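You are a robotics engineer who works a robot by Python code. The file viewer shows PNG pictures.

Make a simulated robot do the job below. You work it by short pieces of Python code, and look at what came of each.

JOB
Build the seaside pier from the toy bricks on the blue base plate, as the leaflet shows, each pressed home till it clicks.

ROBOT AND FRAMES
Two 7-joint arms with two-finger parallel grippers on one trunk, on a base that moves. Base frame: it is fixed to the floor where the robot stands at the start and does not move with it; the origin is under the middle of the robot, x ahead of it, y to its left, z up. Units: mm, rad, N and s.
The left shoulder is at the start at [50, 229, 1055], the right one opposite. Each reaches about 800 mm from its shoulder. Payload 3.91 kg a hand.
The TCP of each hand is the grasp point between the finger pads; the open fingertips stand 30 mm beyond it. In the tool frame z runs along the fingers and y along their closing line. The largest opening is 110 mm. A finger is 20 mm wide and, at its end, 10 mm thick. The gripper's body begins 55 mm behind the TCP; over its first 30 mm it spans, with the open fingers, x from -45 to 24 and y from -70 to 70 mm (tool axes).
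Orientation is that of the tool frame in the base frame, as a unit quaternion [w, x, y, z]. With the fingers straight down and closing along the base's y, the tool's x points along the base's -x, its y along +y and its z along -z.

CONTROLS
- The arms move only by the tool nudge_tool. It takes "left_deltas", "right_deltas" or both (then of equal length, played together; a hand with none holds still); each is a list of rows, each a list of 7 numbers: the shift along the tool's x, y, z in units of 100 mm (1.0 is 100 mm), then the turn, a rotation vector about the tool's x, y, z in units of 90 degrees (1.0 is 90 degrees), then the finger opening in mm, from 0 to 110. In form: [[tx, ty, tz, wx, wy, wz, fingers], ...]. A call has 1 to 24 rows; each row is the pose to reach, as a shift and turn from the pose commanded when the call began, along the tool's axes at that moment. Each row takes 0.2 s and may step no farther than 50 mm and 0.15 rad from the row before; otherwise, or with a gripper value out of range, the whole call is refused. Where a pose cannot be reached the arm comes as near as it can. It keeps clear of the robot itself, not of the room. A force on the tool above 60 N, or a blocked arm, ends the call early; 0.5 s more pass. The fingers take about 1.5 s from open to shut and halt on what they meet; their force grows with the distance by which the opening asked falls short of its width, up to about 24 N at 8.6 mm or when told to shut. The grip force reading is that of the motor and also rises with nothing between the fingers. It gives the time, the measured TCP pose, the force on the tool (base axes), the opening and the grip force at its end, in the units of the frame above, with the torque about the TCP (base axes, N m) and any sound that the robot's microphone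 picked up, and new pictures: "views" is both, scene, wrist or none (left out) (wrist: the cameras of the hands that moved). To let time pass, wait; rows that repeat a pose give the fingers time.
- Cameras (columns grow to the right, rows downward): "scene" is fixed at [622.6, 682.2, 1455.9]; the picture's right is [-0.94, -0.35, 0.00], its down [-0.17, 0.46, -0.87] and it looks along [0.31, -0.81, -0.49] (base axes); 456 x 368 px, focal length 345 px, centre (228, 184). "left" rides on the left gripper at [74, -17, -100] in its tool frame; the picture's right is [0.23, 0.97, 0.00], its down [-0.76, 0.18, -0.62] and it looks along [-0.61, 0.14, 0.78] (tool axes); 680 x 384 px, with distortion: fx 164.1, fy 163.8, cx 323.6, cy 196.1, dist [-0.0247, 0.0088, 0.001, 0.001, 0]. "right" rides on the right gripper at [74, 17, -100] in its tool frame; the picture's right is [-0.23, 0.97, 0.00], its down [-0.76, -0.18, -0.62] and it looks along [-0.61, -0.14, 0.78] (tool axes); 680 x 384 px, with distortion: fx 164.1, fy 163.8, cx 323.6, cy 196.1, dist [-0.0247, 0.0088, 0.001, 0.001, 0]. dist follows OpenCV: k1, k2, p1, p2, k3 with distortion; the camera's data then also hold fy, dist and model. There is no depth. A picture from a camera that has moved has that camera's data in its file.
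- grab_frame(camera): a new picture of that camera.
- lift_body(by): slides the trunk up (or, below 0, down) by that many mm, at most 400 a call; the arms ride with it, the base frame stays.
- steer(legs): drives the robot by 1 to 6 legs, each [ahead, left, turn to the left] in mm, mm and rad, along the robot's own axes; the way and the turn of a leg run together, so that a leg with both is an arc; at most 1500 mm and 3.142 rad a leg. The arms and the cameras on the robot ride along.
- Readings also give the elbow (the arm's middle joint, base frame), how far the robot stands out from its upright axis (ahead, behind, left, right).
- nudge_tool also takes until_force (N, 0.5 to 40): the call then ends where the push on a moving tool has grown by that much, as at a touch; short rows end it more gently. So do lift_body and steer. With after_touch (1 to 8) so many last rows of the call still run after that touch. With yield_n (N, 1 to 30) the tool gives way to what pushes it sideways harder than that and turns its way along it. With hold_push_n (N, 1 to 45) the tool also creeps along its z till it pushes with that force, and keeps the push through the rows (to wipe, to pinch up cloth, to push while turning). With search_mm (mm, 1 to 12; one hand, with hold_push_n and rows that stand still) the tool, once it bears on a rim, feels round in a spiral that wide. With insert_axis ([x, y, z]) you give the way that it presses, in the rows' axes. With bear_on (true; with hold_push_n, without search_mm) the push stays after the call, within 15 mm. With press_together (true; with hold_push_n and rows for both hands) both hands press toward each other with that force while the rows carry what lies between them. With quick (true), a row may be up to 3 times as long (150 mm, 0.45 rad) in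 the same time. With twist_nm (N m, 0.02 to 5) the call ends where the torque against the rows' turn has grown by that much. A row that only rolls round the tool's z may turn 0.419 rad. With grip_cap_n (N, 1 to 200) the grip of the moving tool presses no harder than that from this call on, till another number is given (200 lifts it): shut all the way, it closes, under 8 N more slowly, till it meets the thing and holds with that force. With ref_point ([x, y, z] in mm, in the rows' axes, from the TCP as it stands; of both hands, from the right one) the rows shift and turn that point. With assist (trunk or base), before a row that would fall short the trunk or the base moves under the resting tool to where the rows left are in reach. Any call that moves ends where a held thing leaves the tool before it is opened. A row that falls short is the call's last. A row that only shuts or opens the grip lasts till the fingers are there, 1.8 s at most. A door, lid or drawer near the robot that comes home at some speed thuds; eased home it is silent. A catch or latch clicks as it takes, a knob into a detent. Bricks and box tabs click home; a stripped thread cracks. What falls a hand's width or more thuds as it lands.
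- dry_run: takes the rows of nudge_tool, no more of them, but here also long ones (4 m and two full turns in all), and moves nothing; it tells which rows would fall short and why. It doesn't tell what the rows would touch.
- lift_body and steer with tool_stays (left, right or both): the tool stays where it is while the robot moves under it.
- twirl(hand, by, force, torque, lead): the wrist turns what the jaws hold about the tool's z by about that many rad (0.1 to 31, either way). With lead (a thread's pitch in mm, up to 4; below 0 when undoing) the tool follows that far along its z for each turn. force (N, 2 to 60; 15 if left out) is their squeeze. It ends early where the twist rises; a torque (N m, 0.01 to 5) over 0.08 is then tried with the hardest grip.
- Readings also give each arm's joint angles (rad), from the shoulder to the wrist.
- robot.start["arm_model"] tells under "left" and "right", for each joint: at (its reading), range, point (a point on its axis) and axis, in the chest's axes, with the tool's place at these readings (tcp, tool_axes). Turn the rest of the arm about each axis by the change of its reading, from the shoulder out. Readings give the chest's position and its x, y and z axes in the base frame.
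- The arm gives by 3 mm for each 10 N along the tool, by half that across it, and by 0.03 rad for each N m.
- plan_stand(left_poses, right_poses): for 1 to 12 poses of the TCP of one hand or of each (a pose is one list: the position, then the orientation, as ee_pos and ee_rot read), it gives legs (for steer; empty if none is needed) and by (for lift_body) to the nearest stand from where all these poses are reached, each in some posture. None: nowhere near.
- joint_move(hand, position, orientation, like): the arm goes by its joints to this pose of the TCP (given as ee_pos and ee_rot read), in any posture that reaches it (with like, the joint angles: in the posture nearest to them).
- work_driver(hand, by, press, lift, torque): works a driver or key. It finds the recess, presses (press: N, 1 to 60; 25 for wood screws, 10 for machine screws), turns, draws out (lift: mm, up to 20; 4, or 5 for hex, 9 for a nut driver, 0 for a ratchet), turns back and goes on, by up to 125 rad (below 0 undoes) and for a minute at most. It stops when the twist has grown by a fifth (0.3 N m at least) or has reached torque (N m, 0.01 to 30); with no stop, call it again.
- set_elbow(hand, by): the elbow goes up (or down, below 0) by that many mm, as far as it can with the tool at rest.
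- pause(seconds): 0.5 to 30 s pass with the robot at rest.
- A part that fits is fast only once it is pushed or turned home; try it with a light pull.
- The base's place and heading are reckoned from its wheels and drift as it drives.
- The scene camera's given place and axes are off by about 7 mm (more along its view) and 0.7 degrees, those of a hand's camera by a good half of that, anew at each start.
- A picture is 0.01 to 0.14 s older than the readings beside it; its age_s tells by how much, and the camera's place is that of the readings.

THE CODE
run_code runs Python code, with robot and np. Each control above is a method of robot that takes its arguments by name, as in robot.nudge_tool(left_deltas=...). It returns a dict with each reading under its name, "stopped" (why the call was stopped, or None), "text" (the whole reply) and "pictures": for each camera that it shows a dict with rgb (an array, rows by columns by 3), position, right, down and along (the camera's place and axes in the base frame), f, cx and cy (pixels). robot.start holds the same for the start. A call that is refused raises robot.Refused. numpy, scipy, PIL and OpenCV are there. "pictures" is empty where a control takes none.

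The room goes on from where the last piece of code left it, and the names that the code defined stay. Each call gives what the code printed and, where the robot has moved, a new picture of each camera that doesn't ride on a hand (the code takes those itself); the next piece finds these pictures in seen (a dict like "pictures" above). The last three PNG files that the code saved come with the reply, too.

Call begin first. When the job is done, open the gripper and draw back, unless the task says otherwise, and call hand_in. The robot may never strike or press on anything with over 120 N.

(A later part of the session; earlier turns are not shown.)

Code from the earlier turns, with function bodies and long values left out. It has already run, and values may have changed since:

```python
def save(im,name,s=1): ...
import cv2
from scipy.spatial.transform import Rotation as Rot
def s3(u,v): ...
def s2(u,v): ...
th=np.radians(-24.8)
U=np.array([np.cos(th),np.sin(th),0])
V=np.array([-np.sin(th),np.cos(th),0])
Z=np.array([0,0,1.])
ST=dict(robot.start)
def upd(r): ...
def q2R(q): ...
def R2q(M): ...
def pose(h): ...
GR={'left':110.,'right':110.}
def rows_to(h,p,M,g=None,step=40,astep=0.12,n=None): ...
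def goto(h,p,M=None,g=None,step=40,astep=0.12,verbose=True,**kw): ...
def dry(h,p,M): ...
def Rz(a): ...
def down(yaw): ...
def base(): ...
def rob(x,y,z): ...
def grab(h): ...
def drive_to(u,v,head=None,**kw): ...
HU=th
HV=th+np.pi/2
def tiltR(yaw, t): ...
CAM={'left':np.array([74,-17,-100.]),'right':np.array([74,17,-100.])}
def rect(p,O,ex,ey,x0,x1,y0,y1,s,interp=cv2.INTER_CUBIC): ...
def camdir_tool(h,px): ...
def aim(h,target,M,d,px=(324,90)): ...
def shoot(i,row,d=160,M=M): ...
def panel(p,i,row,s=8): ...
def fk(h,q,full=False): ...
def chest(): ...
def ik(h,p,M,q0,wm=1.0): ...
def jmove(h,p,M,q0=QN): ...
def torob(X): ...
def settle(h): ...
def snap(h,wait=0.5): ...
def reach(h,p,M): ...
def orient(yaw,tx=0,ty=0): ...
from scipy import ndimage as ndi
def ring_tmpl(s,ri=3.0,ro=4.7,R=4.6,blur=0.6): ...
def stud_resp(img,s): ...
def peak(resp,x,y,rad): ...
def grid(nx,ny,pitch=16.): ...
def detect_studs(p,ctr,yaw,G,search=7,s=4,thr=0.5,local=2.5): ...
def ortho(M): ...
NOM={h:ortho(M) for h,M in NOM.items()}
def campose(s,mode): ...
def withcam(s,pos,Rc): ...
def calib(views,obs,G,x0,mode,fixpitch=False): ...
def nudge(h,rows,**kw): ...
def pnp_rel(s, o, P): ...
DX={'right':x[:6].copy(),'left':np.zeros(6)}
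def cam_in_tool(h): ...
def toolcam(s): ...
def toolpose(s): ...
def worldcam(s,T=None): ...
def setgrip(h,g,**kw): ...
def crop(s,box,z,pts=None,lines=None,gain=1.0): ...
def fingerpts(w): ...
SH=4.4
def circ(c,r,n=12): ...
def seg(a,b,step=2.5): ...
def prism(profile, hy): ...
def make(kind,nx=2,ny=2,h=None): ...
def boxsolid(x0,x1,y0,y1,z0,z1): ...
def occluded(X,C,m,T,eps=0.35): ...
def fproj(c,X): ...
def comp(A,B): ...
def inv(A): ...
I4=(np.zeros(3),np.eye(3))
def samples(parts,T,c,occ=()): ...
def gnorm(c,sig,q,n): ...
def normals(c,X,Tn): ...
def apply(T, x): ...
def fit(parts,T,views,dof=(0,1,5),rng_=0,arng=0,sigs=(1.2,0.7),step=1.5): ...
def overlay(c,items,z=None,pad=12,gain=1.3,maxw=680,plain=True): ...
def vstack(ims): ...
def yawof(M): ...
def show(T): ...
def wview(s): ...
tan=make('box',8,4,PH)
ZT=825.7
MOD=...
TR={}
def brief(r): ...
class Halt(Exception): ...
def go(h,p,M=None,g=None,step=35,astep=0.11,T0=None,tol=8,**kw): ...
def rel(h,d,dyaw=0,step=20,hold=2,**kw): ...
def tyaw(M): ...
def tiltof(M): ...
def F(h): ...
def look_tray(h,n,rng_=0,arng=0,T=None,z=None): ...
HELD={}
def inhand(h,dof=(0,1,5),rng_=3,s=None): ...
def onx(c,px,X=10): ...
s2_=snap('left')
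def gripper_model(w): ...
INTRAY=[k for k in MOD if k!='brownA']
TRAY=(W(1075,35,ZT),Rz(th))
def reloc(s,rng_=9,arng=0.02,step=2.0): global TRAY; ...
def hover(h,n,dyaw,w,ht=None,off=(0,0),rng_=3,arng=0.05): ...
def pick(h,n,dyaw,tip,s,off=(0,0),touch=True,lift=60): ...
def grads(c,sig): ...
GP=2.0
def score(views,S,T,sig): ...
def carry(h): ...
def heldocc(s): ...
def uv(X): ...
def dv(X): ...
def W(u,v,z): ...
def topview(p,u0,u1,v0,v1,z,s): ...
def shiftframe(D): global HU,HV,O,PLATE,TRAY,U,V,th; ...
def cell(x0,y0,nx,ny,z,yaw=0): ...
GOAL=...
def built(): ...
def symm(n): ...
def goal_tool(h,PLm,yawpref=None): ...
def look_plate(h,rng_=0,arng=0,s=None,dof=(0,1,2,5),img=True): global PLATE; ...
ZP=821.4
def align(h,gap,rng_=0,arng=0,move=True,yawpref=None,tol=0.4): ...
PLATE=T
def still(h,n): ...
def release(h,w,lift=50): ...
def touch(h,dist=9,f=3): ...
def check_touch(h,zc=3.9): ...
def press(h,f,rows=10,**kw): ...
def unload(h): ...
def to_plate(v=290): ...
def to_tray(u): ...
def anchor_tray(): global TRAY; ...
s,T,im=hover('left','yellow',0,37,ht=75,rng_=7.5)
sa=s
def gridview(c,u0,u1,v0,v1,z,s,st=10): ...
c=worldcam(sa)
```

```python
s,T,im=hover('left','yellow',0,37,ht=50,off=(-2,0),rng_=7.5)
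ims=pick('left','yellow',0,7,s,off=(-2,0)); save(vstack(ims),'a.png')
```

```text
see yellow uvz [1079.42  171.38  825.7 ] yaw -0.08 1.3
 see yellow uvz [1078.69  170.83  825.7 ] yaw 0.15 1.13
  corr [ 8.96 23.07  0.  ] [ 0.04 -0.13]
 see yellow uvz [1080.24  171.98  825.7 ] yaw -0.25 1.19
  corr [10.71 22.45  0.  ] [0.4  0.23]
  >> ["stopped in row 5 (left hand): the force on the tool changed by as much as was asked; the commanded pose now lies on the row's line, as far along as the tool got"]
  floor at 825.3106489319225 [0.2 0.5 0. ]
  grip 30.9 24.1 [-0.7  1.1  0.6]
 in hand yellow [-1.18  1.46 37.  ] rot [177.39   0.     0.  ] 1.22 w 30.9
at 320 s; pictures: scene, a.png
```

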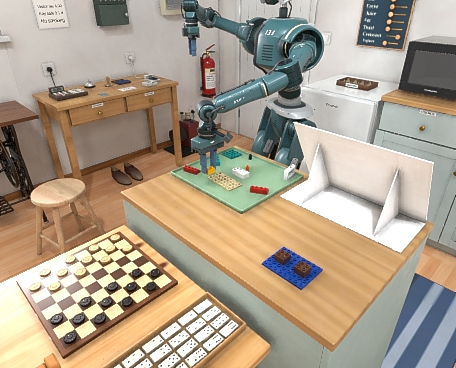

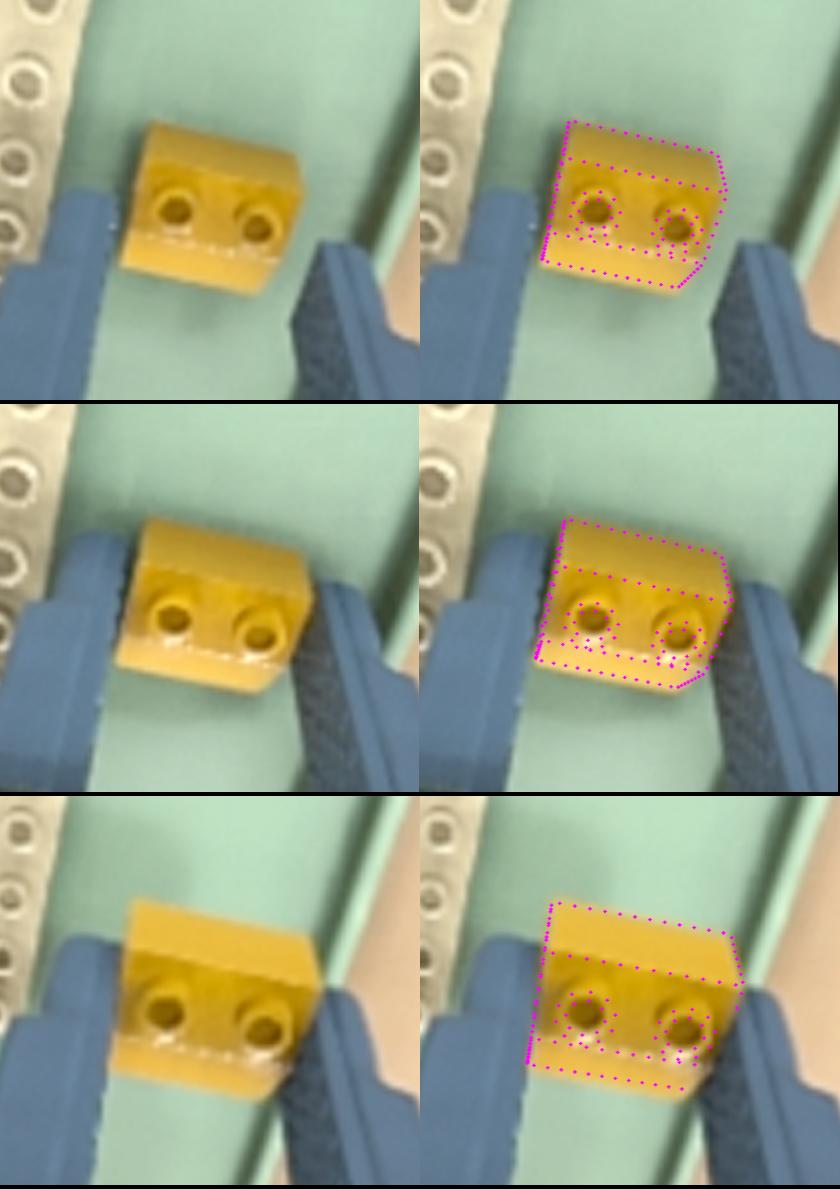

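```python
DX['left'][:3]+=NOM['left'].T@np.array([0,-0.9,0])
HELD['left']=('yellow',(HELD['left'][1][0]-[0,0.9,0],down(0).T))
sy=snap('left')
for LIP in (3.4,4.4,5.4,6.4,7.4):
    MOD['yellow']=make('slope',2,2); print(LIP,end=''); inhand('left',s=sy,rng_=0)
    MOD['redA']=make('slope',2,4); v=wview(s2_)
carry('left')
drive_to(1270,-540,HV); drive_to(900,-540); drive_to(900,-492,HV+np.radians(12))
go('right',W(1090,20,1100),down(HV+np.radians(45)))
s,T,im=hover('right','tan',np.pi,76,ht=90,rng_=0)
reloc(s,9,0.02,2); anchor_tray(); s,T,im=look_tray('right','tan',3,0.02)
print(ST['right_joint angles']); save(im,'a.png'); save(s['rgb'],'b.png',2)
```

```text
3.4 in hand yellow [-1.15  0.3  37.  ] rot [178.4   0.    0. ] 1.09 w 30.9
4.4 in hand yellow [-1.12  0.19 37.  ] rot [178.88   0.     0.  ] 1.13 w 30.9
5.4 in hand yellow [-1.06  0.11 37.  ] rot [179.29   0.     0.  ] 1.15 w 30.9
6.4 in hand yellow [-0.98  0.06 37.  ] rot [179.43   0.     0.  ] 1.17 w 30.9
7.4 in hand yellow [-0.94  0.08 37.  ] rot [179.26   0.     0.  ] 1.16 w 30.9
base [1272.06 -539.36] 90.16867685297507 [435.0, 295.0, 541.0, 538.0]
base [ 902.73 -540.99] 90.51245153005357 [435.0, 295.0, 543.0, 537.0]
base [ 901.5  -494.78] 101.85701587364386 [435.0, 295.0, 542.0, 538.0]
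 see tan uvz [1063.67  108.24  825.7 ] yaw -2.83 1.33
 reloc [ 9.25 22.69  0.  ] -0.02 1.2
 base now [ 901.79 -495.33] 101.9
 see tan uvz [1063.72  107.75  825.7 ] yaw -2.82 1.42
[1.429, 0.719, -1.702, 1.258, 1.536, -1.326, -0.768]
at 336 s; pictures: scene, a.png, b.png
```

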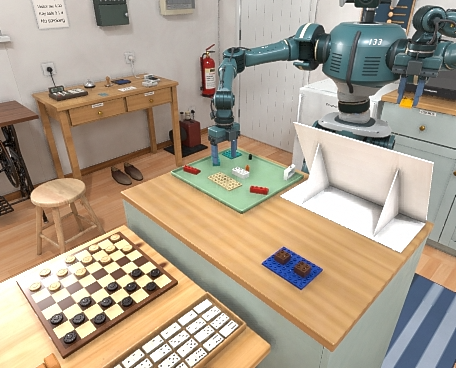

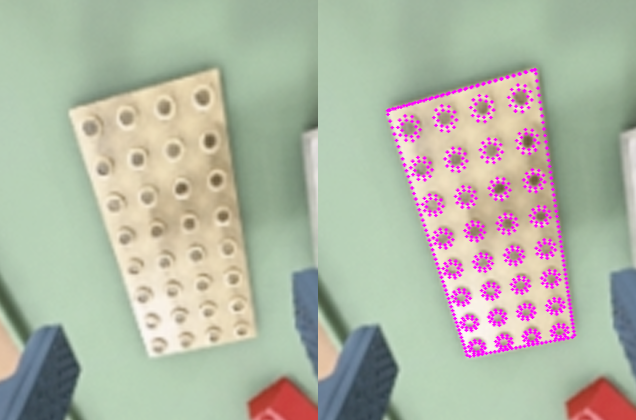

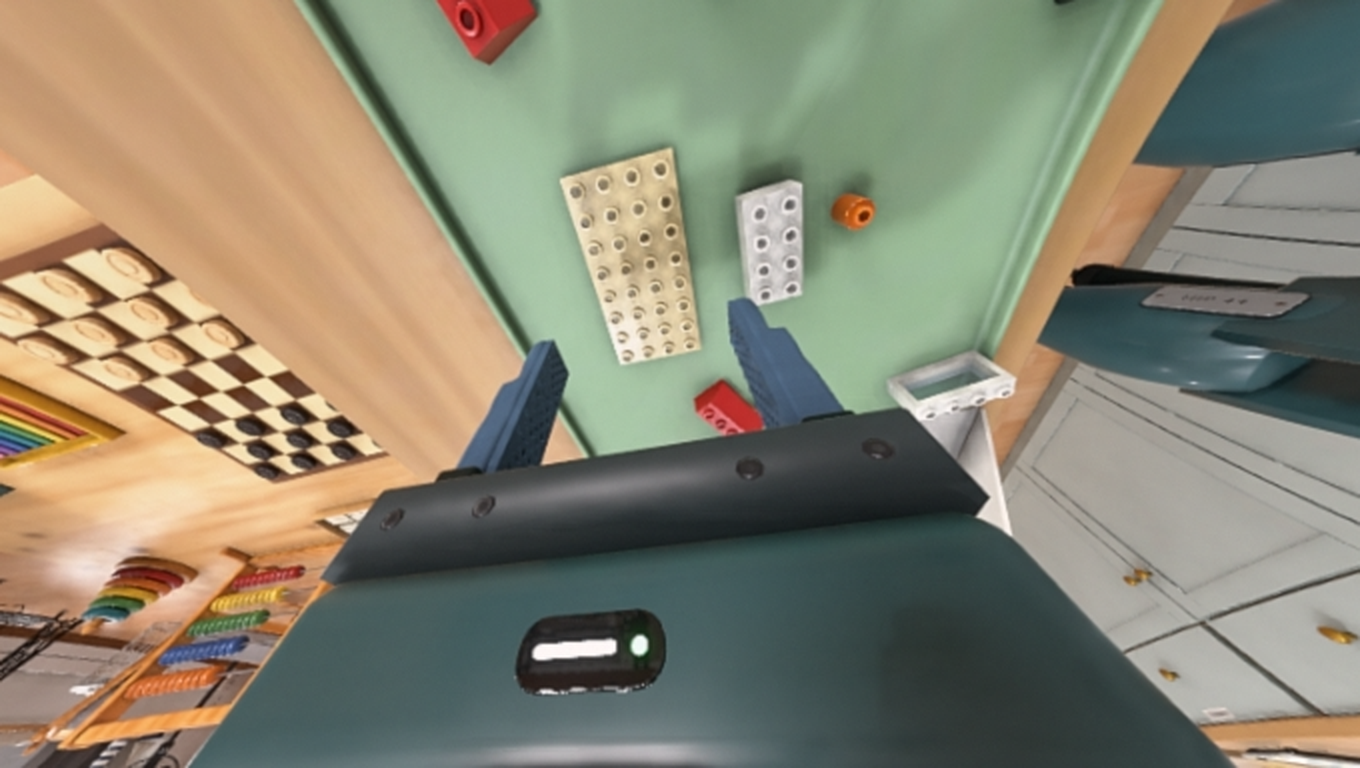

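```python
LIP=6.4
MOD['yellow']=make('slope',2,2); MOD['redA']=make('slope',2,4); MOD['redB']=make('slope',2,4)
T2,_=inhand('left',dof=(0,1),rng_=0); HELD['left']=('yellow',T2)
def pick(h,n,dyaw,tip,s,off=(0,0),touch=True,lift=60):
    ims=[]
    def tgt(ht): T=TR[n]; return T[0]+T[1]@np.array([*off,0.])+Z*(30+ht),down(yawof(T[1])+dyaw)
    def corr(s,dz):
        Tp=toolpose(s); p,M=tgt(0); d=p-Tp[0]; d[2]=dz; print('  corr',dv(d),tiltof(Tp[1])); return Tp[0]+d,M,Tp
    go(h,*tgt(MOD[n]['h']+SH+5),T0=toolpose(s),step=20)
    s,T,im=look_tray(h,n,1.5,0.02); ims.append(im)
    p,M,Tp=corr(s,0); go(h,p,M,T0=Tp)
    z0=toolpose(s)[0][2]-30-ZT
    r=rel(h,-Z*(z0-(4 if touch else tip)),step=5,until_force=4)
    if r['stopped']: save(vstack(ims),'a.png'); raise Halt('touched early %s'%(pose(h)[0][2]-30-ZT))
    s,T,im=look_tray(h,n,0,0); ims.append(im)
    p,M,Tp=corr(s,0)
    if np.linalg.norm(p-Tp[0])>0.8 or np.abs(tiltof(Tp[1])).max()>0.25: go(h,p,M,T0=Tp)
    if touch:
        r=rel(h,-Z*9,step=1.2,hold=0,until_force=2.5); s=snap(h); print('  floor at',toolpose(s)[0][2]-30,F(h))
        if not r['stopped']: raise Halt('no floor')
        rel(h,Z*tip)
    setgrip(h,0); print('  grip',ST[h+'_grip_width'],ST[h+'_grasp_force'],F(h),'tilt',tiltof(pose(h)[1]))
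    Mh=down(dyaw).T; Th=(np.array([0,0,30.+tip])-Mh@np.array([*off,0.]),Mh); HELD[h]=(n,Th)
    rel(h,Z*lift,step=15)
    T2,im=inhand(h,dof=(0,1)); ims.append(im); HELD[h]=(n,T2)
    if n in INTRAY: INTRAY.remove(n)
    return ims
ims=pick('right','tan',np.pi,0.5,s); save(vstack(ims),'a.png')
T6,im=inhand('right',dof=(0,1,2,3,4,5),rng_=0)
```

```text
in hand yellow [-1.13 -0.31 37.  ] rot [180.   0.   0.] 1.28 w 30.9
 see tan uvz [1064.59  107.93  825.7 ] yaw -2.67 1.54
  corr [-0.27 -0.36  0.  ] [0.02 0.03]
 see tan uvz [1064.07  107.37  825.7 ] yaw -2.75 1.52
  corr [0.48 0.13 0.  ] [0.05 0.08]
  >> ["stopped in row 7 (right hand): the force on the tool changed by as much as was asked; the commanded pose now lies on the row's line, as far along as the tool got"]
  floor at 825.8972052565139 [-0.2  0.4 -0.6]
  grip 62.6 23.7 [ 0.5 -0.5 -0.4] tilt [0. 0.]
 in hand tan [ 0.96 -0.31 30.5 ] rot [-0.  0.  0.] 1.3 w 62.6
 in hand tan [ 1.13 -0.11 28.71] rot [-0.15 -0.28  0.35] 1.45 w 62.6
at 345 s; pictures: scene, a.png
```

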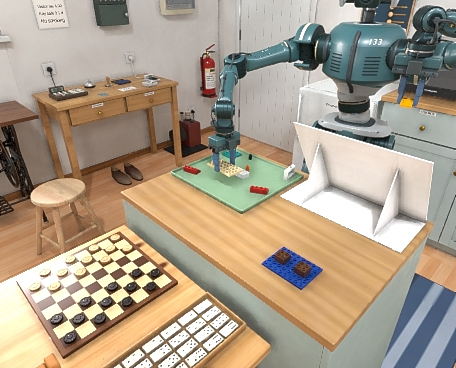

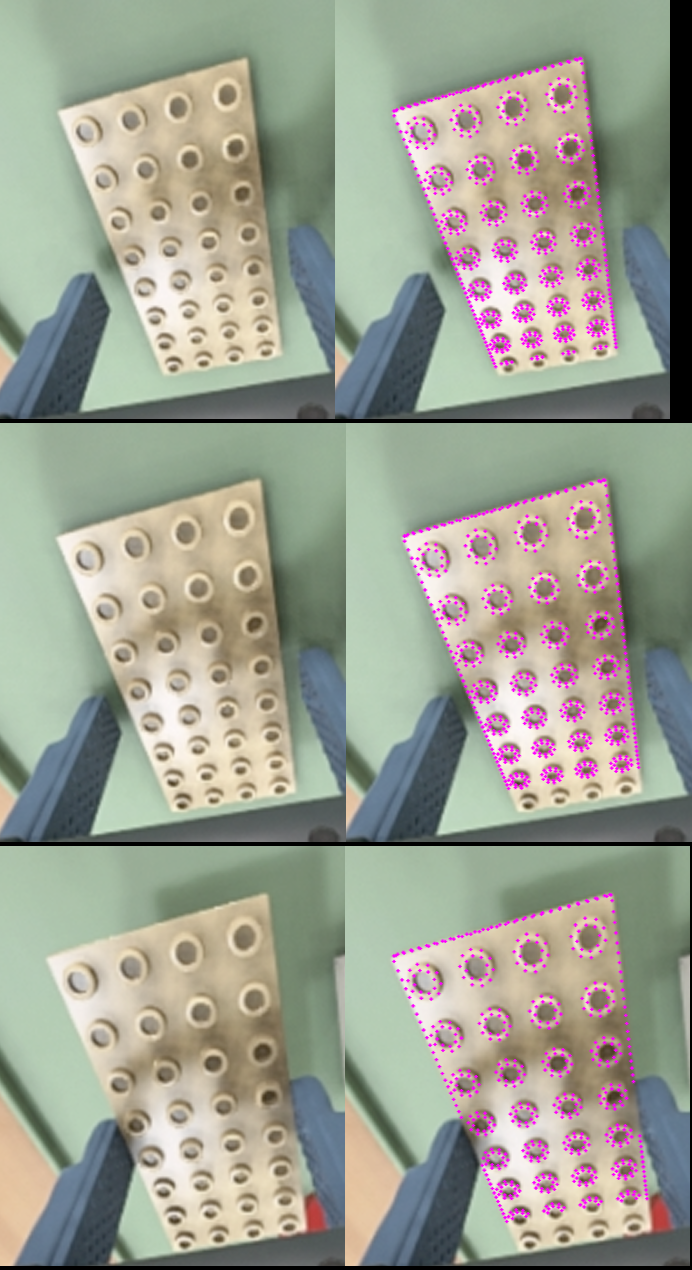

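```python
HELD['right']=('tan',(np.array([1.1,-0.2,29.8]),down(np.pi).T))
PLATE_TAB=(np.array([622.1,288.0,821.4]),np.radians(0.9))
def anchor_plate():
    global PLATE
    keep=PLATE; shiftframe(comp(PLATE,inv((W(*PLATE_TAB[0]),Rz(th+PLATE_TAB[1]))))); PLATE=keep
    print(' base now',uv([*base()[:2],0])[:2],np.round(np.degrees(base()[2]-th),1))
def find_plate(h,rng_=36):
    global PLATE
    s=snap(h); v=heldocc(s); B=built(); T0=(np.r_[PLATE[0][:2],ZP],PLATE[1])
    T,sc_=fit(B,T0,[v],rng_=rng_,arng=0.07,step=3,sigs=(1.5,0.8)); PLATE=T; print(' found',dv(T[0]-T0[0]),np.degrees(yawof(T[1]@T0[1].T)).round(2),round(sc_,2))
    anchor_plate(); return overlay(v[0],[(B,T,v[1])],maxw=500,pad=25)
carry('right')
to_plate()
go('left',W(590,400,1080),down(HU))
im=find_plate('left'); save(im,'a.png')
```

```text
base [ 901.67 -618.26] 101.93762045570338 [434.0, 295.0, 542.0, 541.0]
base [  53.31 -620.11] -2.168810919567189 [435.0, 295.0, 542.0, 541.0]
base [ 60.48 285.2 ] 0.06572448144302004 [435.0, 295.0, 544.0, 539.0]
 found [-14.82   5.16   0.  ] 1.94 0.93
 base now [ 75.42 297.86] -1.9
at 374 s; pictures: scene, a.png
```

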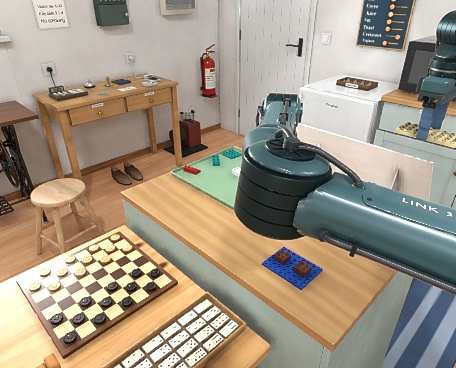

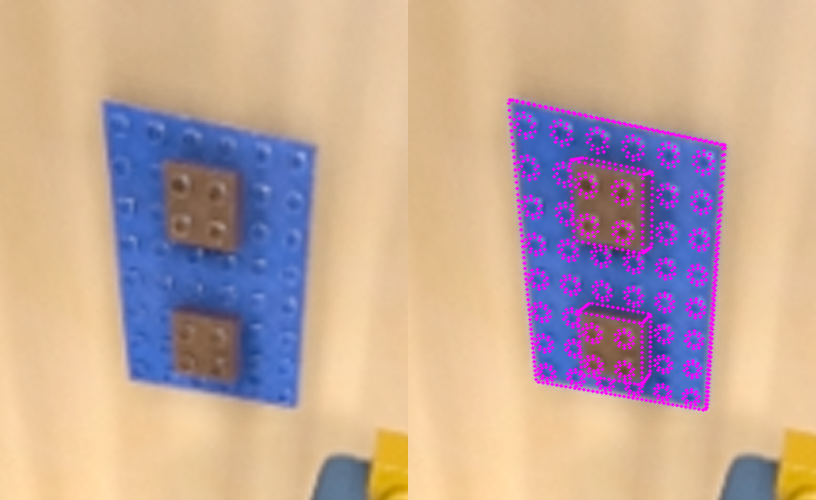

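```python
carry('left'); drive_to(112,290,HU)
go('right',W(560,230,1080),down(HU))
go('right',PLATE[0]+V*-75+Z*130,down(HU))
s,Tp,im=look_plate('right',6,0.02); save(im,'a.png')
align('right',25); im=align('right',5); im=align('right',2); im=align('right',2,move=False); save(im,'b.png')
```

```text
base [117.43 294.82] 0.10474996992682228 [435.0, 295.0, 538.0, 541.0]
 plate uvz [622.5  288.58 820.3 ] yaw 1.11 0.85
 plate uvz [622.51 288.59 820.29] yaw 1.11 0.84
  to goal: du dv dz [  0.3   77.17 -75.44] dyaw 1.09 tilt [0.04 0.02] F [-0.6 -0.4 -0.3]
 plate uvz [623.42 288.85 820.22] yaw 1.43 1.15
  to goal: du dv dz [  1.36  -0.53 -29.67] dyaw -0.04 tilt [-0.1 -0. ] F [0.3 0.1 0.3]
 plate uvz [624.11 288.92 820.25] yaw 1.93 1.23
  to goal: du dv dz [  1.45   1.44 -10.36] dyaw 0.48 tilt [-0.04 -0.03] F [ 0.5  0.8 -0.2]
 plate uvz [625.16 288.97 820.16] yaw 1.76 0.96
  to goal: du dv dz [ 1.28 -0.98 -5.98] dyaw 0.34 tilt [-0.06 -0.04] F [0.2 0.  0.1]
at 385 s; pictures: scene, a.png, b.png
```

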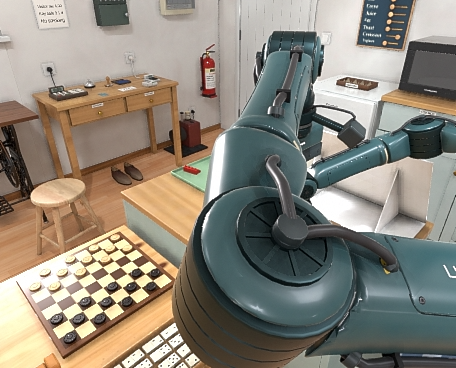

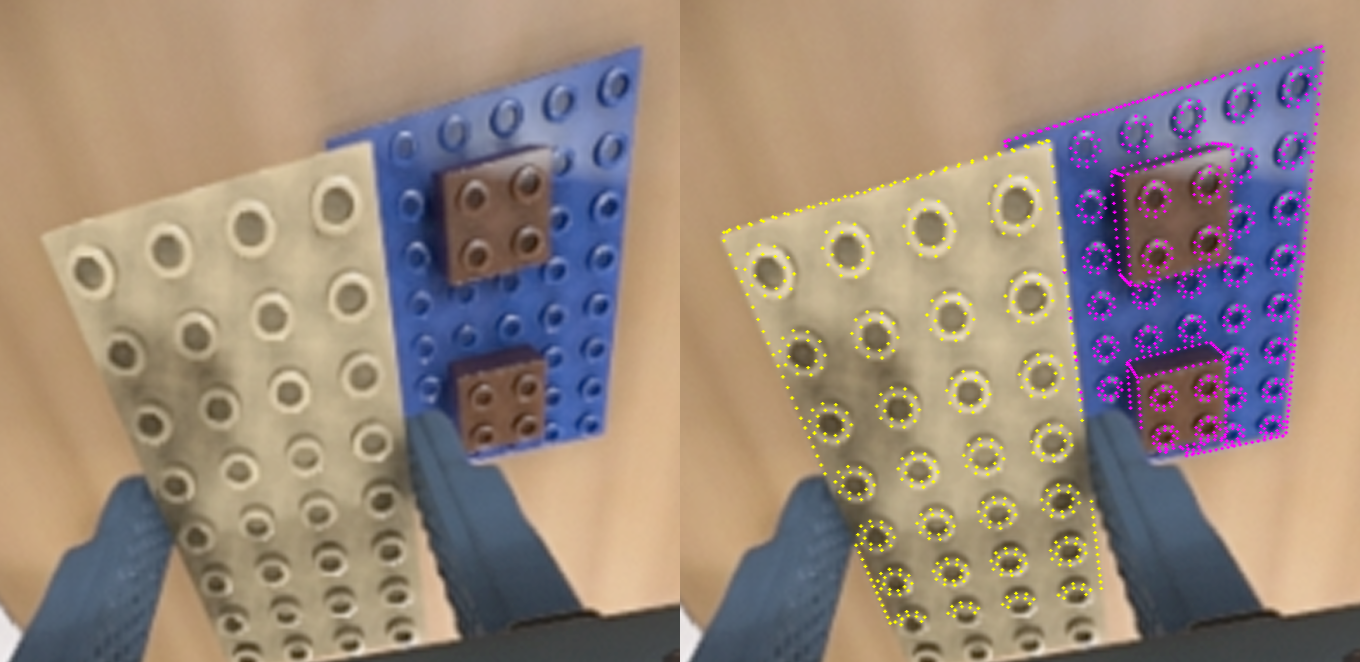

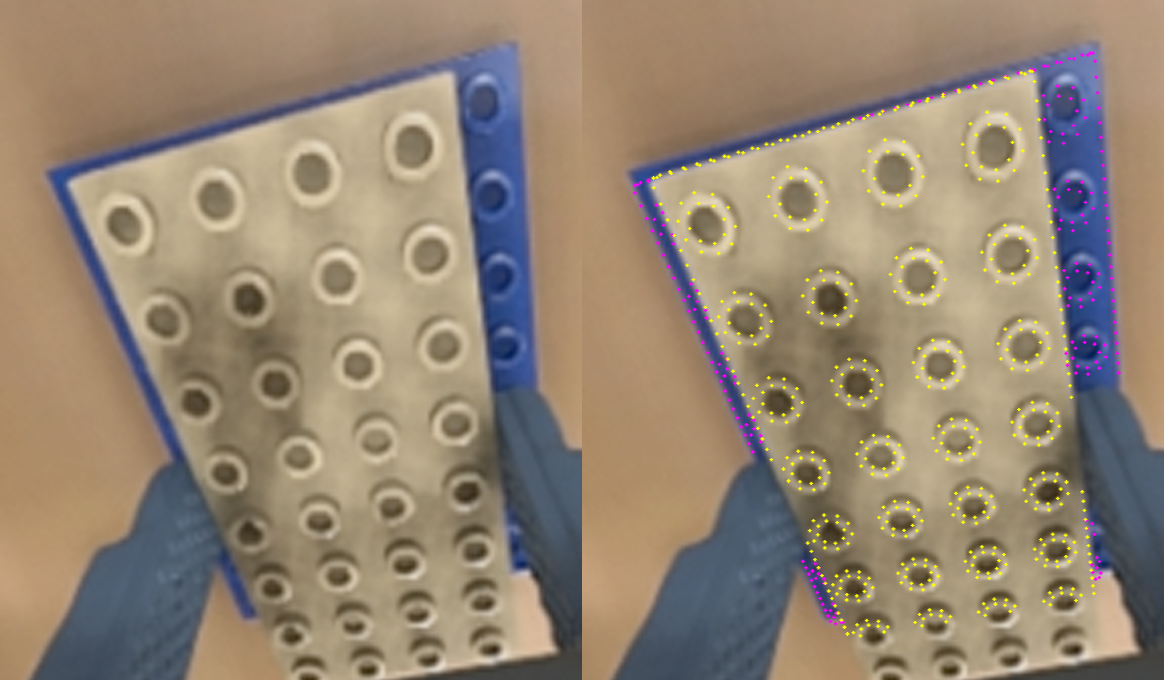

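```python
def hullpts(m):
    if 'P' in m: return [m['P']]
    return m['boxes']
_gm=gripper_model
def gripper_model(w):
    g=_gm(w); bx=[]
    for sg in(-1,1):
        for y1,z1,xx in((12,30.5,10),(17,2,10.5)):
            bx.append(np.array([[x,sg*(w/2+y),z] for x in(-xx,xx) for y in(0.5,y1) for z in(-55,z1)],float))
    g['boxes']=bx; return g
def masked(v,dil=2):
    c,occ=v; m=np.zeros(c['rgb'].shape[:2],np.uint8)
    for mod,T in occ:
        for P in hullpts(mod):
            q=fproj(c,P@T[1].T+T[0]); cv2.fillConvexPoly(m,cv2.convexHull(np.round(q*16).astype(np.int32)),1,cv2.LINE_8,4)
    m=cv2.dilate(m,cv2.getStructuringElement(cv2.MORPH_ELLIPSE,(2*dil+1,2*dil+1)))
    c=dict(c); c['_g']={}; c['mask']=m; return (c,occ)
def grads(c,sig):
    cache=c.setdefault('_g',{})
    if (sig,GP) not in cache:
        g=((np.asarray(c['rgb']).astype(np.float32)+4)/128)**GP*(11.3*0.5/GP)
        if 'mask' in c:  # fill the masked part from its nearest free pixel so that it gives no edge
            idx=ndi.distance_transform_edt(c['mask']>0,return_distances=False,return_indices=True); g=g[idx[0],idx[1]]
        G=np.concatenate([np.stack([ndi.gaussian_filter(g[...,k],sig,order=o) for k in range(3)],-1) for o in((0,1),(1,0))],-1)
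        if 'mask' in c: G[ndi.binary_erosion(c['mask']>0,iterations=2)]=0
        cache[(sig,GP)]=G
    return cache[(sig,GP)]
_samples=samples
def samples(parts,T,c,occ=()):
    P,Tn,Wt=_samples(parts,T,c,occ)
    if 'mask' in c and len(P):
        q=np.round(fproj(c,P@T[1].T+T[0])).astype(int); ok=cv2.dilate(c['mask'],np.ones((3,3),np.uint8))[q[:,1],q[:,0]]==0
        return P[ok],Tn[ok],Wt[ok]
    return P,Tn,Wt
_ho=heldocc
def heldocc(s): return masked(_ho(s))
def look_plate(h,rng_=0,arng=0,s=None,dof=(0,1,2,5),img=True):
    global PLATE
    s=snap(h,0) if s is None else s; v=heldocc(s); B=built(); T=(np.r_[PLATE[0][:2],ZP],PLATE[1])
    T,sc_=fit(B,T,[v],rng_=rng_,arng=arng,sigs=(1.2,),step=1.0 if rng_<=4 else 1.5)
    T,sc_=fit(B,T,[v],dof=dof,sigs=(0.7,)); PLATE=T
    items=[(B,T,v[1])]; Tp=toolpose(s); im=None
    if img:
        c=dict(v[0]); c.pop('mask')
        if h in HELD: items.append(([(MOD[HELD[h][0]],I4)],comp(Tp,HELD[h][1]),v[1][:1]))
        im=overlay(c,items)
    print(' plate',show(T),round(sc_,2))
    return s,Tp,im
PLATE=(W(622.5,288.6,820.5),Rz(th+np.radians(1.1)))
im=align('right',2,rng_=2,move=False); save(im,'a.png')
```

```text
plate uvz [622.74 288.87 821.7 ] yaw 0.85 1.03
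  to goal: du dv dz [-1.14 -1.1  -4.44] dyaw -0.57 tilt [-0.06 -0.04] F [0.2 0.  0.1]
at 385 s; pictures: a.png
```

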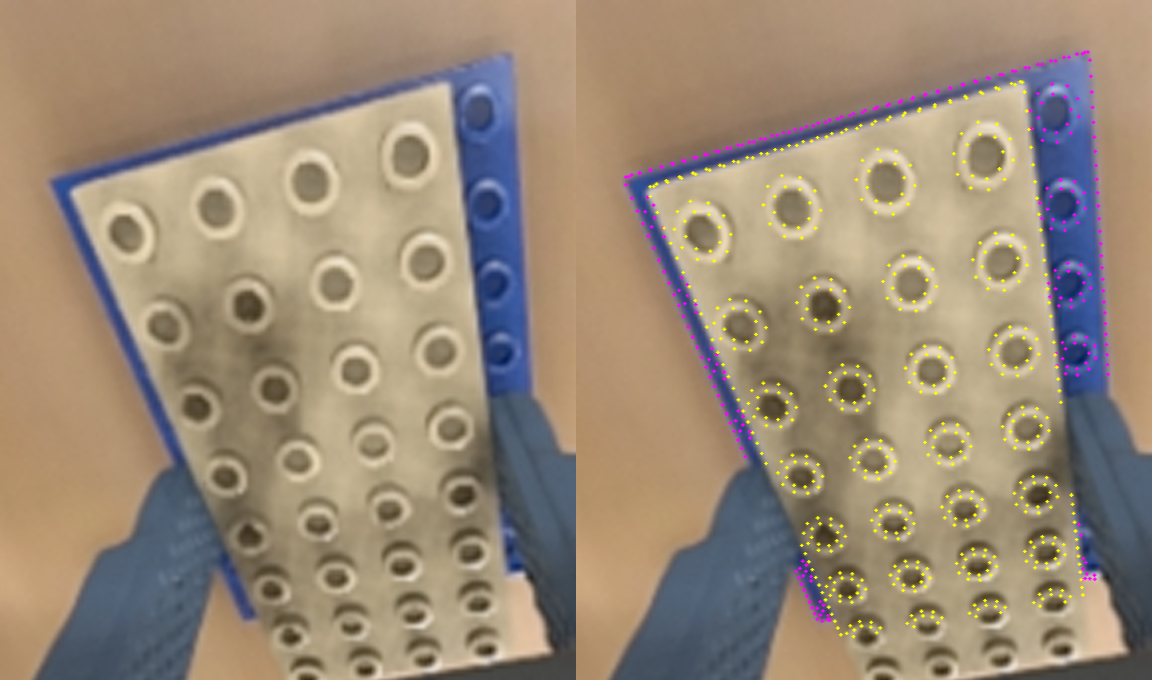

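```python
rel('right',Z*2)
align('right',2,rng_=1); im=align('right',2,rng_=1); im=align('right',2,move=False)
touch('right'); d,dy,im=check_touch('right'); save(im,'a.png')
```

```text
plate uvz [622.44 288.87 821.35] yaw 1.00 1.01
  to goal: du dv dz [-1.14 -1.44 -6.55] dyaw -0.46 tilt [-0.09  0.  ] F [-0.7 -0.5  0.4]
 plate uvz [623.99 288.78 820.81] yaw 0.90 0.99
  to goal: du dv dz [-1.26  0.48 -7.76] dyaw -0.59 tilt [-0.16 -0.04] F [ 0.7  0.2 -0.5]
 plate uvz [623.25 288.86 821.43] yaw 1.20 1.02
  to goal: du dv dz [ 0.51  0.64 -5.93] dyaw 0.55 tilt [0.19 0.34] F [0.1 0.  0.5]
  >> ["stopped in row 6 (right hand): the force on the tool changed by as much as was asked; the commanded pose now lies on the row's line, as far along as the tool got"]
 plate uvz [623.05 289.09 821.71] yaw 1.15 1.08
  at touch [ 1.07 -0.16 -2.74] F [ 0.   0.5 -0.1] tq [0.01, 0.03, -0.01]
 in hand tan [ 1.05  0.13 28.64] rot [-0.  0.  0.] 1.34 w 62.6
  refined [ 1.03 -0.49 -3.9 ] dyaw 0.53 tilt [0.19 0.37]
at 389 s; pictures: scene, a.png
```

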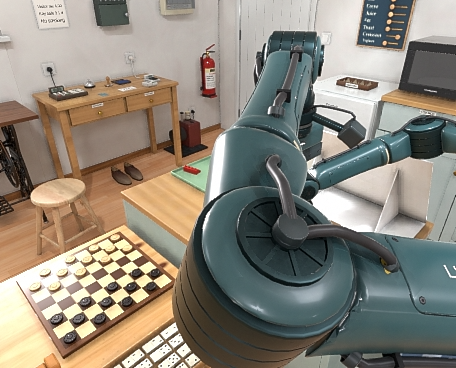

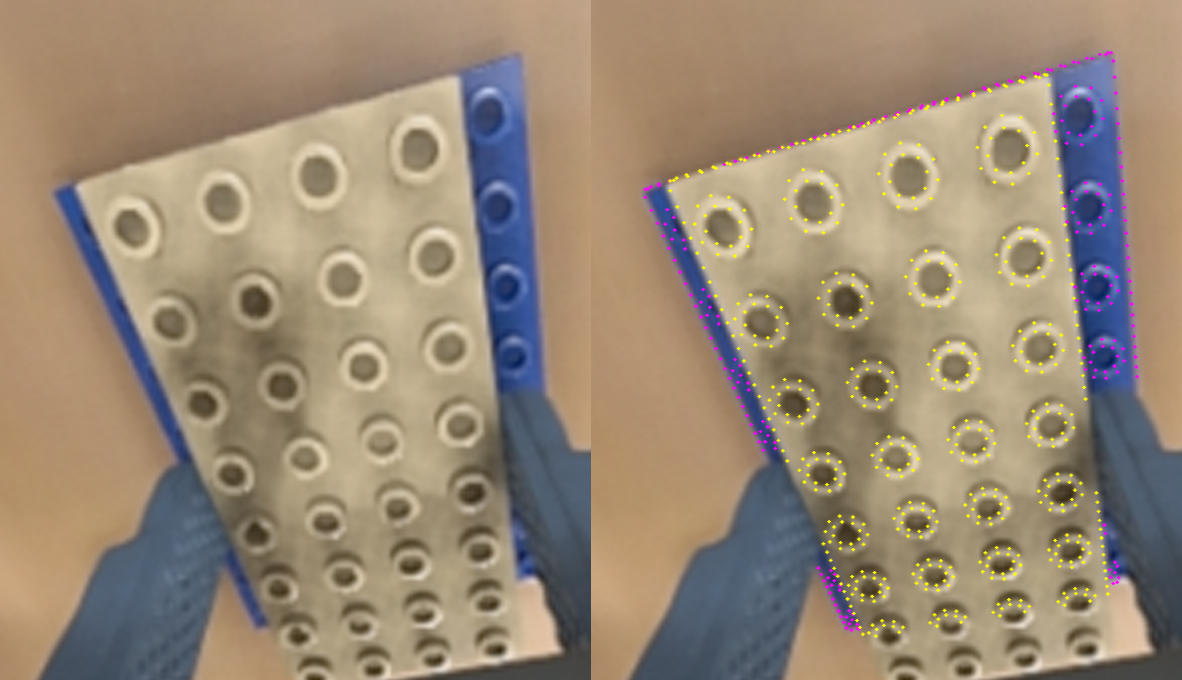

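```python
def fine(h,d,dy,gain=0.7,up=2.0):
    rel(h,Z*up)
    M0=pose(h)[1]; Mg=down(tyaw(M0)+dy); w=Rot.from_matrix(M0.T@Mg).as_rotvec()*gain; dl=M0.T@np.r_[d[:2],0]*gain
    nudge(h,[[*(dl/100),*(w/(np.pi/2)),GR[h]]]*3)
    touch(h,dist=up+7)
def seat(h,tol=0.6,atol=0.35,tries=3,first=None):
    d,dy,im=check_touch(h) if first is None else first
    for i in range(tries):
        if np.linalg.norm(d[:2])<tol and abs(np.degrees(dy))<atol: break
        fine(h,d,dy); d,dy,im=check_touch(h)
    return d,dy,im
d,dy,im=seat('right',first=(d,dy,im)); save(im,'a.png')
```

```text
>> ["stopped in row 5 (right hand): the force on the tool changed by as much as was asked; the commanded pose now lies on the row's line, as far along as the tool got"]
 plate uvz [623.55 288.26 821.95] yaw 1.39 1.05
  at touch [-0.11 -0.48 -3.57] F [-0.9  0.6  0.1] tq [0.05, 0.01, 0.0]
 in hand tan [ 1.14  0.15 28.31] rot [-0.  0.  0.] 1.37 w 62.6
  refined [-0.02 -0.49 -3.9 ] dyaw 0.21 tilt [ 0.18 -0.42]
at 393 s; pictures: scene, a.png
```

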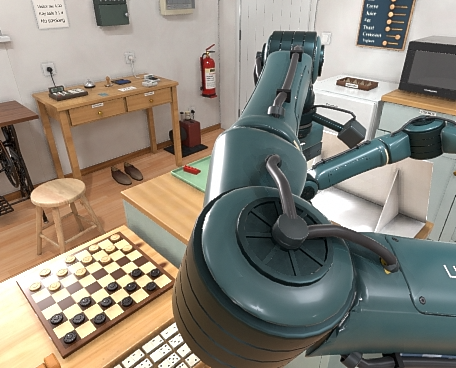

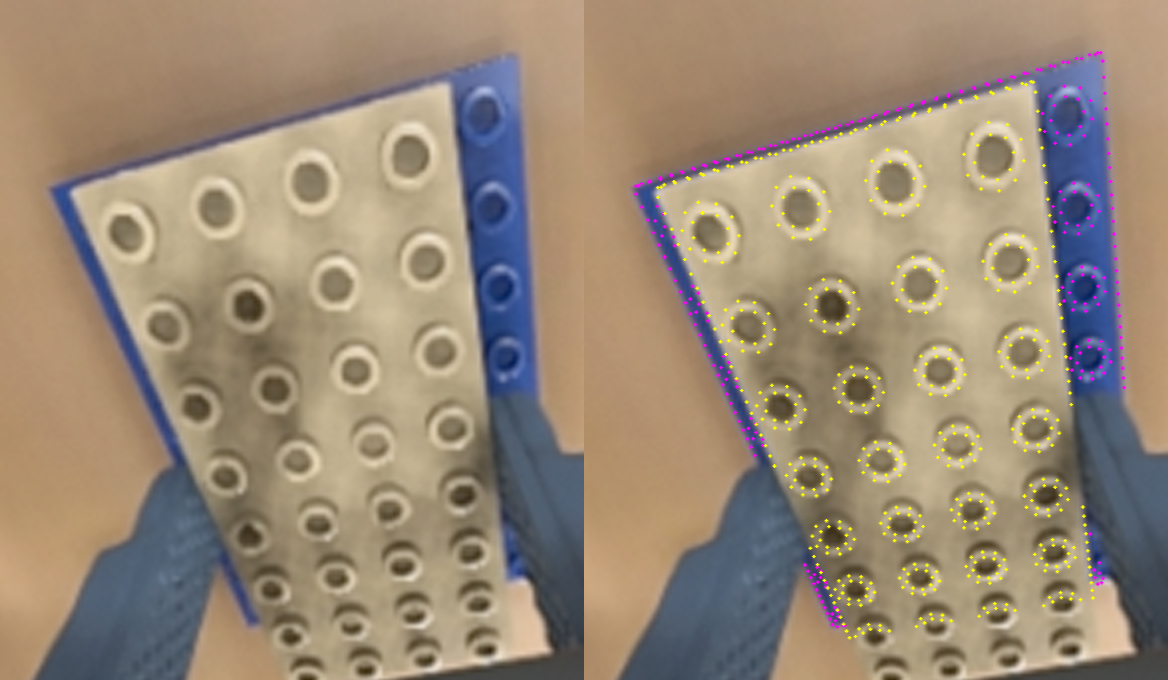

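```python
ck=press('right',22,rows=12); print(ck)
T6,_=inhand('right',dof=(0,1,2,3,4,5),rng_=0)
im=align('right',0,move=False); save(im,'a.png')
```

```text
pressed 22 dz -1.6 F [-5.3 -2.  20.7] mean [-4.21, -1.81, 19.42] tq [-0.06, 0.2, -0.02] w 62.6
False
 in hand tan [ 0.97  0.09 28.73] rot [-0.18 -0.21  0.67] 1.43 w 62.6
 plate uvz [622.73 288.06 822.12] yaw 1.41 1.09
  to goal: du dv dz [-0.07 -0.47 -2.86] dyaw 0.31 tilt [ 0.16 -0.42] F [-5.3 -2.  20.7]
at 396 s; pictures: scene, a.png
```

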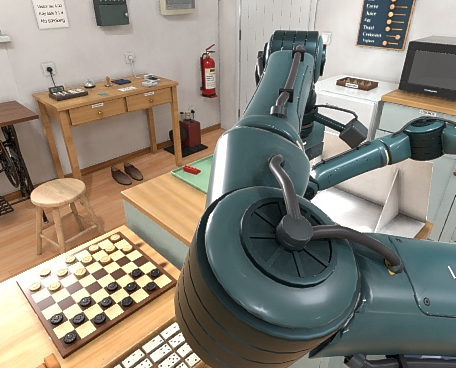

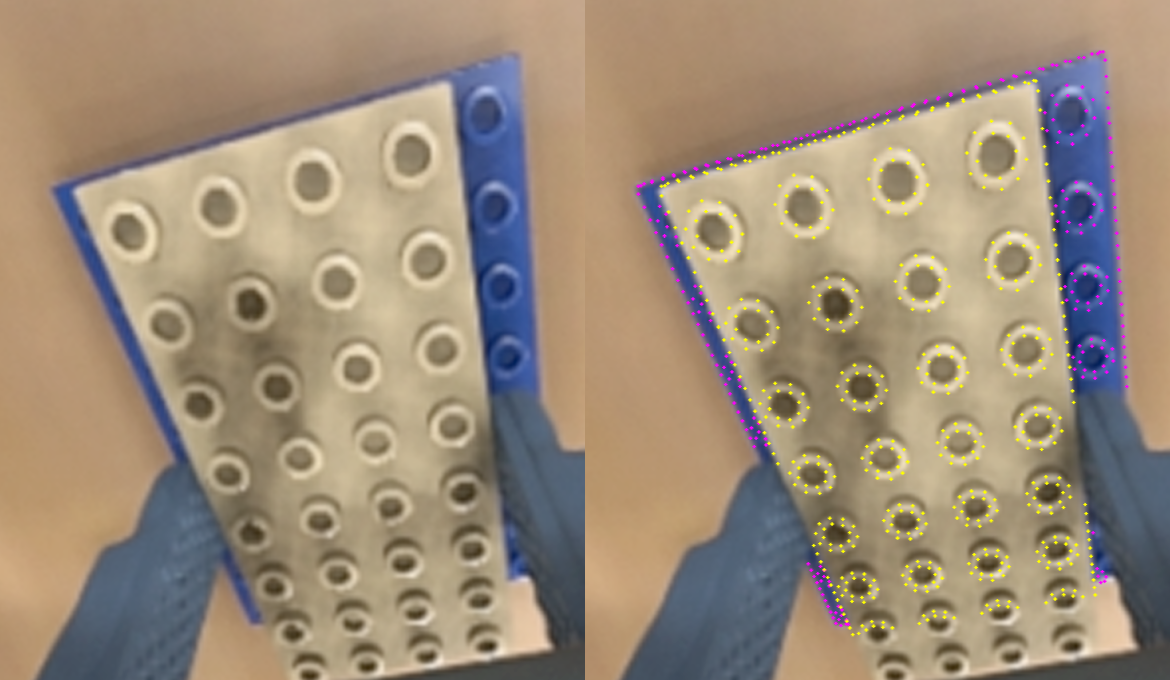

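```python
ck=press('right',32,rows=10); print(ck)
T6,_=inhand('right',dof=(0,1,2,3,4,5),rng_=0)
im=align('right',0,move=False); save(im,'a.png')
```

```text
>> ['heard: click']
  pressed 32 dz -2.6 F [-8.  -3.  30.6] mean [-7.37, -2.36, 28.81] tq [-0.15, 0.22, 0.01] w 62.6
True
 in hand tan [ 1.22  0.13 27.65] rot [-0.23  0.15  0.35] 1.32 w 62.6
 plate uvz [622.74 288.31 822.7 ] yaw 1.37 1.1
  to goal: du dv dz [-0.26 -0.57  1.18] dyaw 0.28 tilt [ 0.25 -0.5 ] F [-8.  -3.  30.6]
at 398 s; pictures: scene, a.png
```

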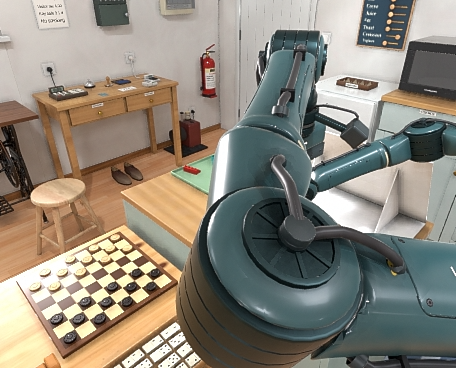

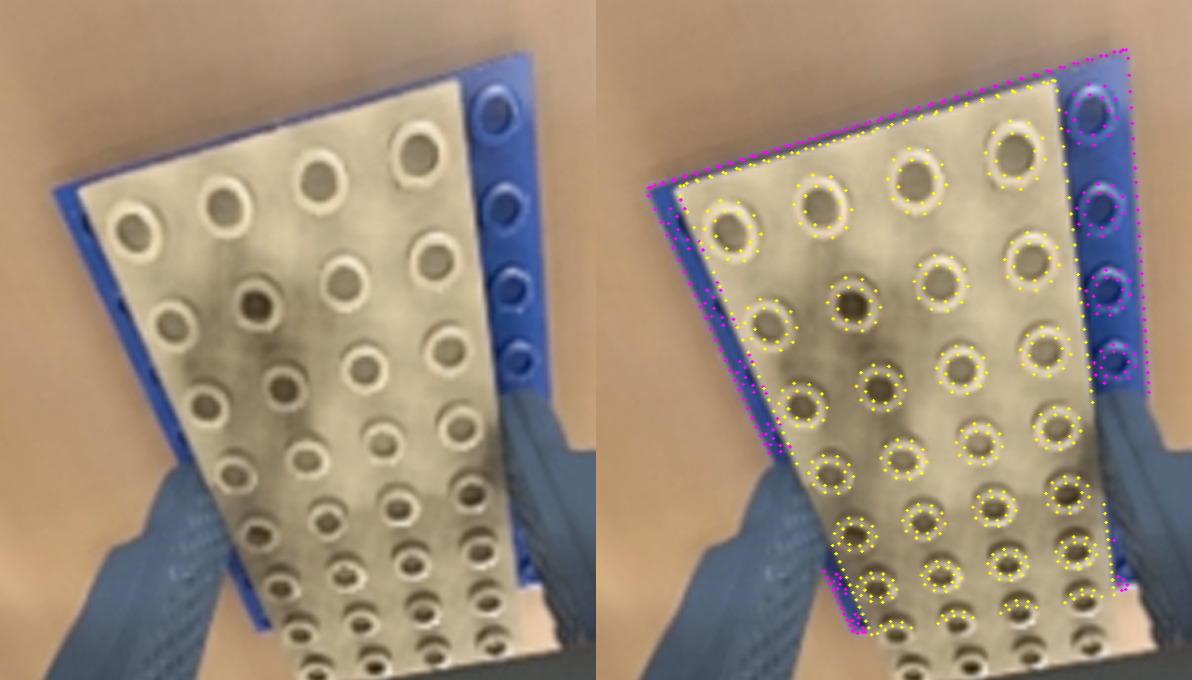

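```python
unload('right'); release('right',76)
go('right',PLATE[0]+U*20+Z*140,down(HU))
s,Tp,im=look_plate('right',1.5,0.01); save(im,'a.png')
# low side view from the leaflet's side
def sideview(h,tgt,yaw,tilt,d,px=(324,100)):
    M=tiltR(yaw,np.radians(tilt)); p=aim(h,tgt,M,d,px); return p,M
p,M=sideview('right',PLATE[0]+Z*25,HU+np.radians(60),55,230); print(uv(p),uv(p+M@CAM['right']),reach('right',p,M))
c0,C=chest(); q,e,m=ik('right',C.T@(p-c0),C.T@M,np.array(ST['right_joint angles'])); print([uv(c0+C@x).round() for x in fk('right',q,True)[2]])
p,M=sideview('left',PLATE[0]+Z*25,HU-np.radians(70),60,230); print(uv(p),uv(p+M@CAM['left']),reach('left',p,M))
c0,C=chest(); q,e,m=ik('left',C.T@(p-c0),C.T@M,np.array(ST['left_joint angles'])); print(q,[uv(c0+C@x).round() for x in fk('left',q,True)[2]])
```

```text
unloaded [ 0.6 -0.5  2.5]
 plate uvz [623.8  287.47 822.3 ] yaw 1.31 1.21
[592.26 212.81 955.03] [515.36 113.61 951.77] (np.float64(0.00027365026377885787), np.float64(0.6342795411933415))
[array([ 168.,  128., 1249.]), array([ 168.,   64., 1249.]), array([ 204.,    1., 1190.]), array([ 302., -134., 1051.]), array([ 378.,  -73., 1046.]), array([ 514.,   78., 1064.]), array([ 537.,  117., 1032.])]
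[601.75 374.58 947.81] [543.5  484.92 933.72] (np.float64(0.00024677613267471674), np.float64(0.8059973439240924))
[ 0.45  0.62 -0.66  1.71  1.45 -0.87 -0.83] [array([ 167.,  458., 1249.]), array([ 167.,  522., 1249.]), array([ 199.,  576., 1180.]), array([ 293.,  691., 1021.]), array([ 380.,  646., 1018.]), array([ 545.,  529., 1043.]), array([ 562.,  484., 1015.])]
at 405 s; pictures: scene, a.png
```

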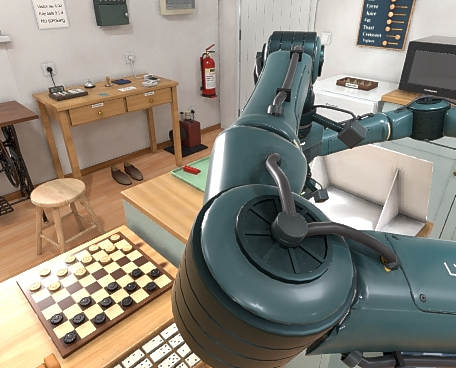

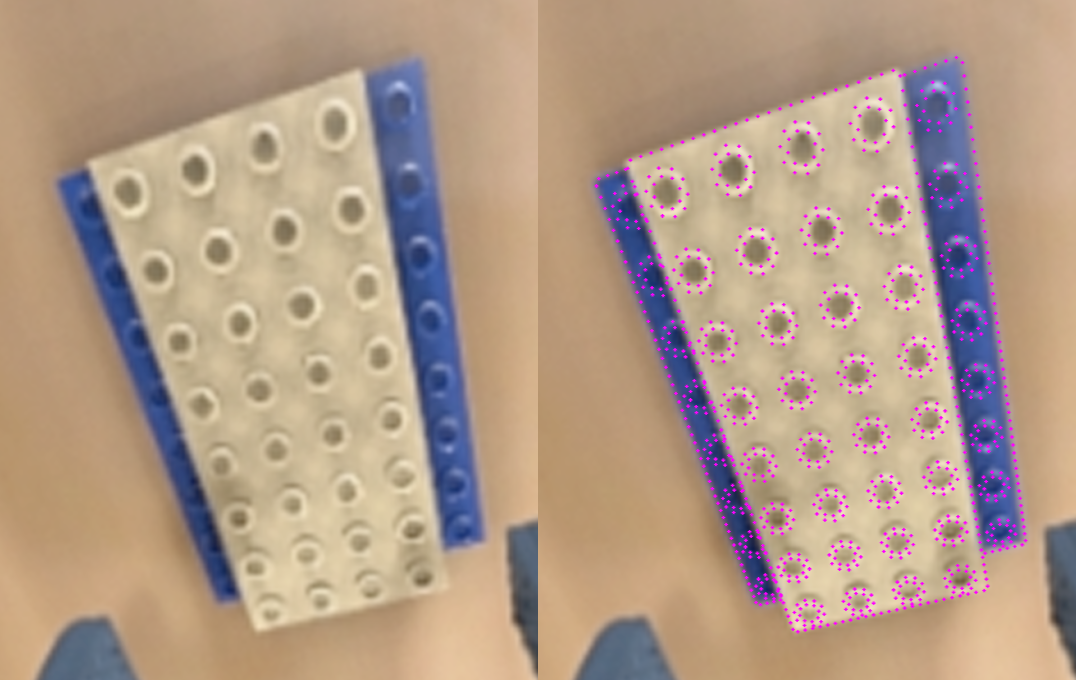

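```python
v=heldocc(s); Tt=comp(PLATE,GOAL['tan']); T6,sc_=fit([(tan,I4)],Tt,[v],dof=(0,1,2,3,4,5),sigs=(0.7,)); D=comp(inv(Tt),T6); print('tan vs ideal',D[0],np.degrees(Rot.from_matrix(D[1]).as_rotvec()))
def park_right(): 
    go('right',W(560,200,1100),down(HU)); go('right',rob(390,-240,1200),down(base()[2]))
park_right()
go('left',W(560,420,1060),tiltR(HU-np.radians(35),np.radians(25)))
p,M=sideview('left',PLATE[0]+Z*25,HU-np.radians(75),72,215,px=(324,85)); print(uv(p),uv(p+M@CAM['left']))
go('left',p,M)
s,Tp,im=look_plate('left',3,0.01); save(im,'a.png'); save(s['rgb'],'b.png',2); print(uv(ST['left_elbow']))
```

```text
tan vs ideal [-0.02  0.06  0.11] [-0.35  0.25  0.01]
[612.66 378.53 937.81] [565.71 488.09 898.33]
 plate uvz [623.53 285.69 819.07] yaw 1.59 0.91
[ 328.48  727.16 1073.6 ]
at 413 s; pictures: scene, a.png, b.png
```

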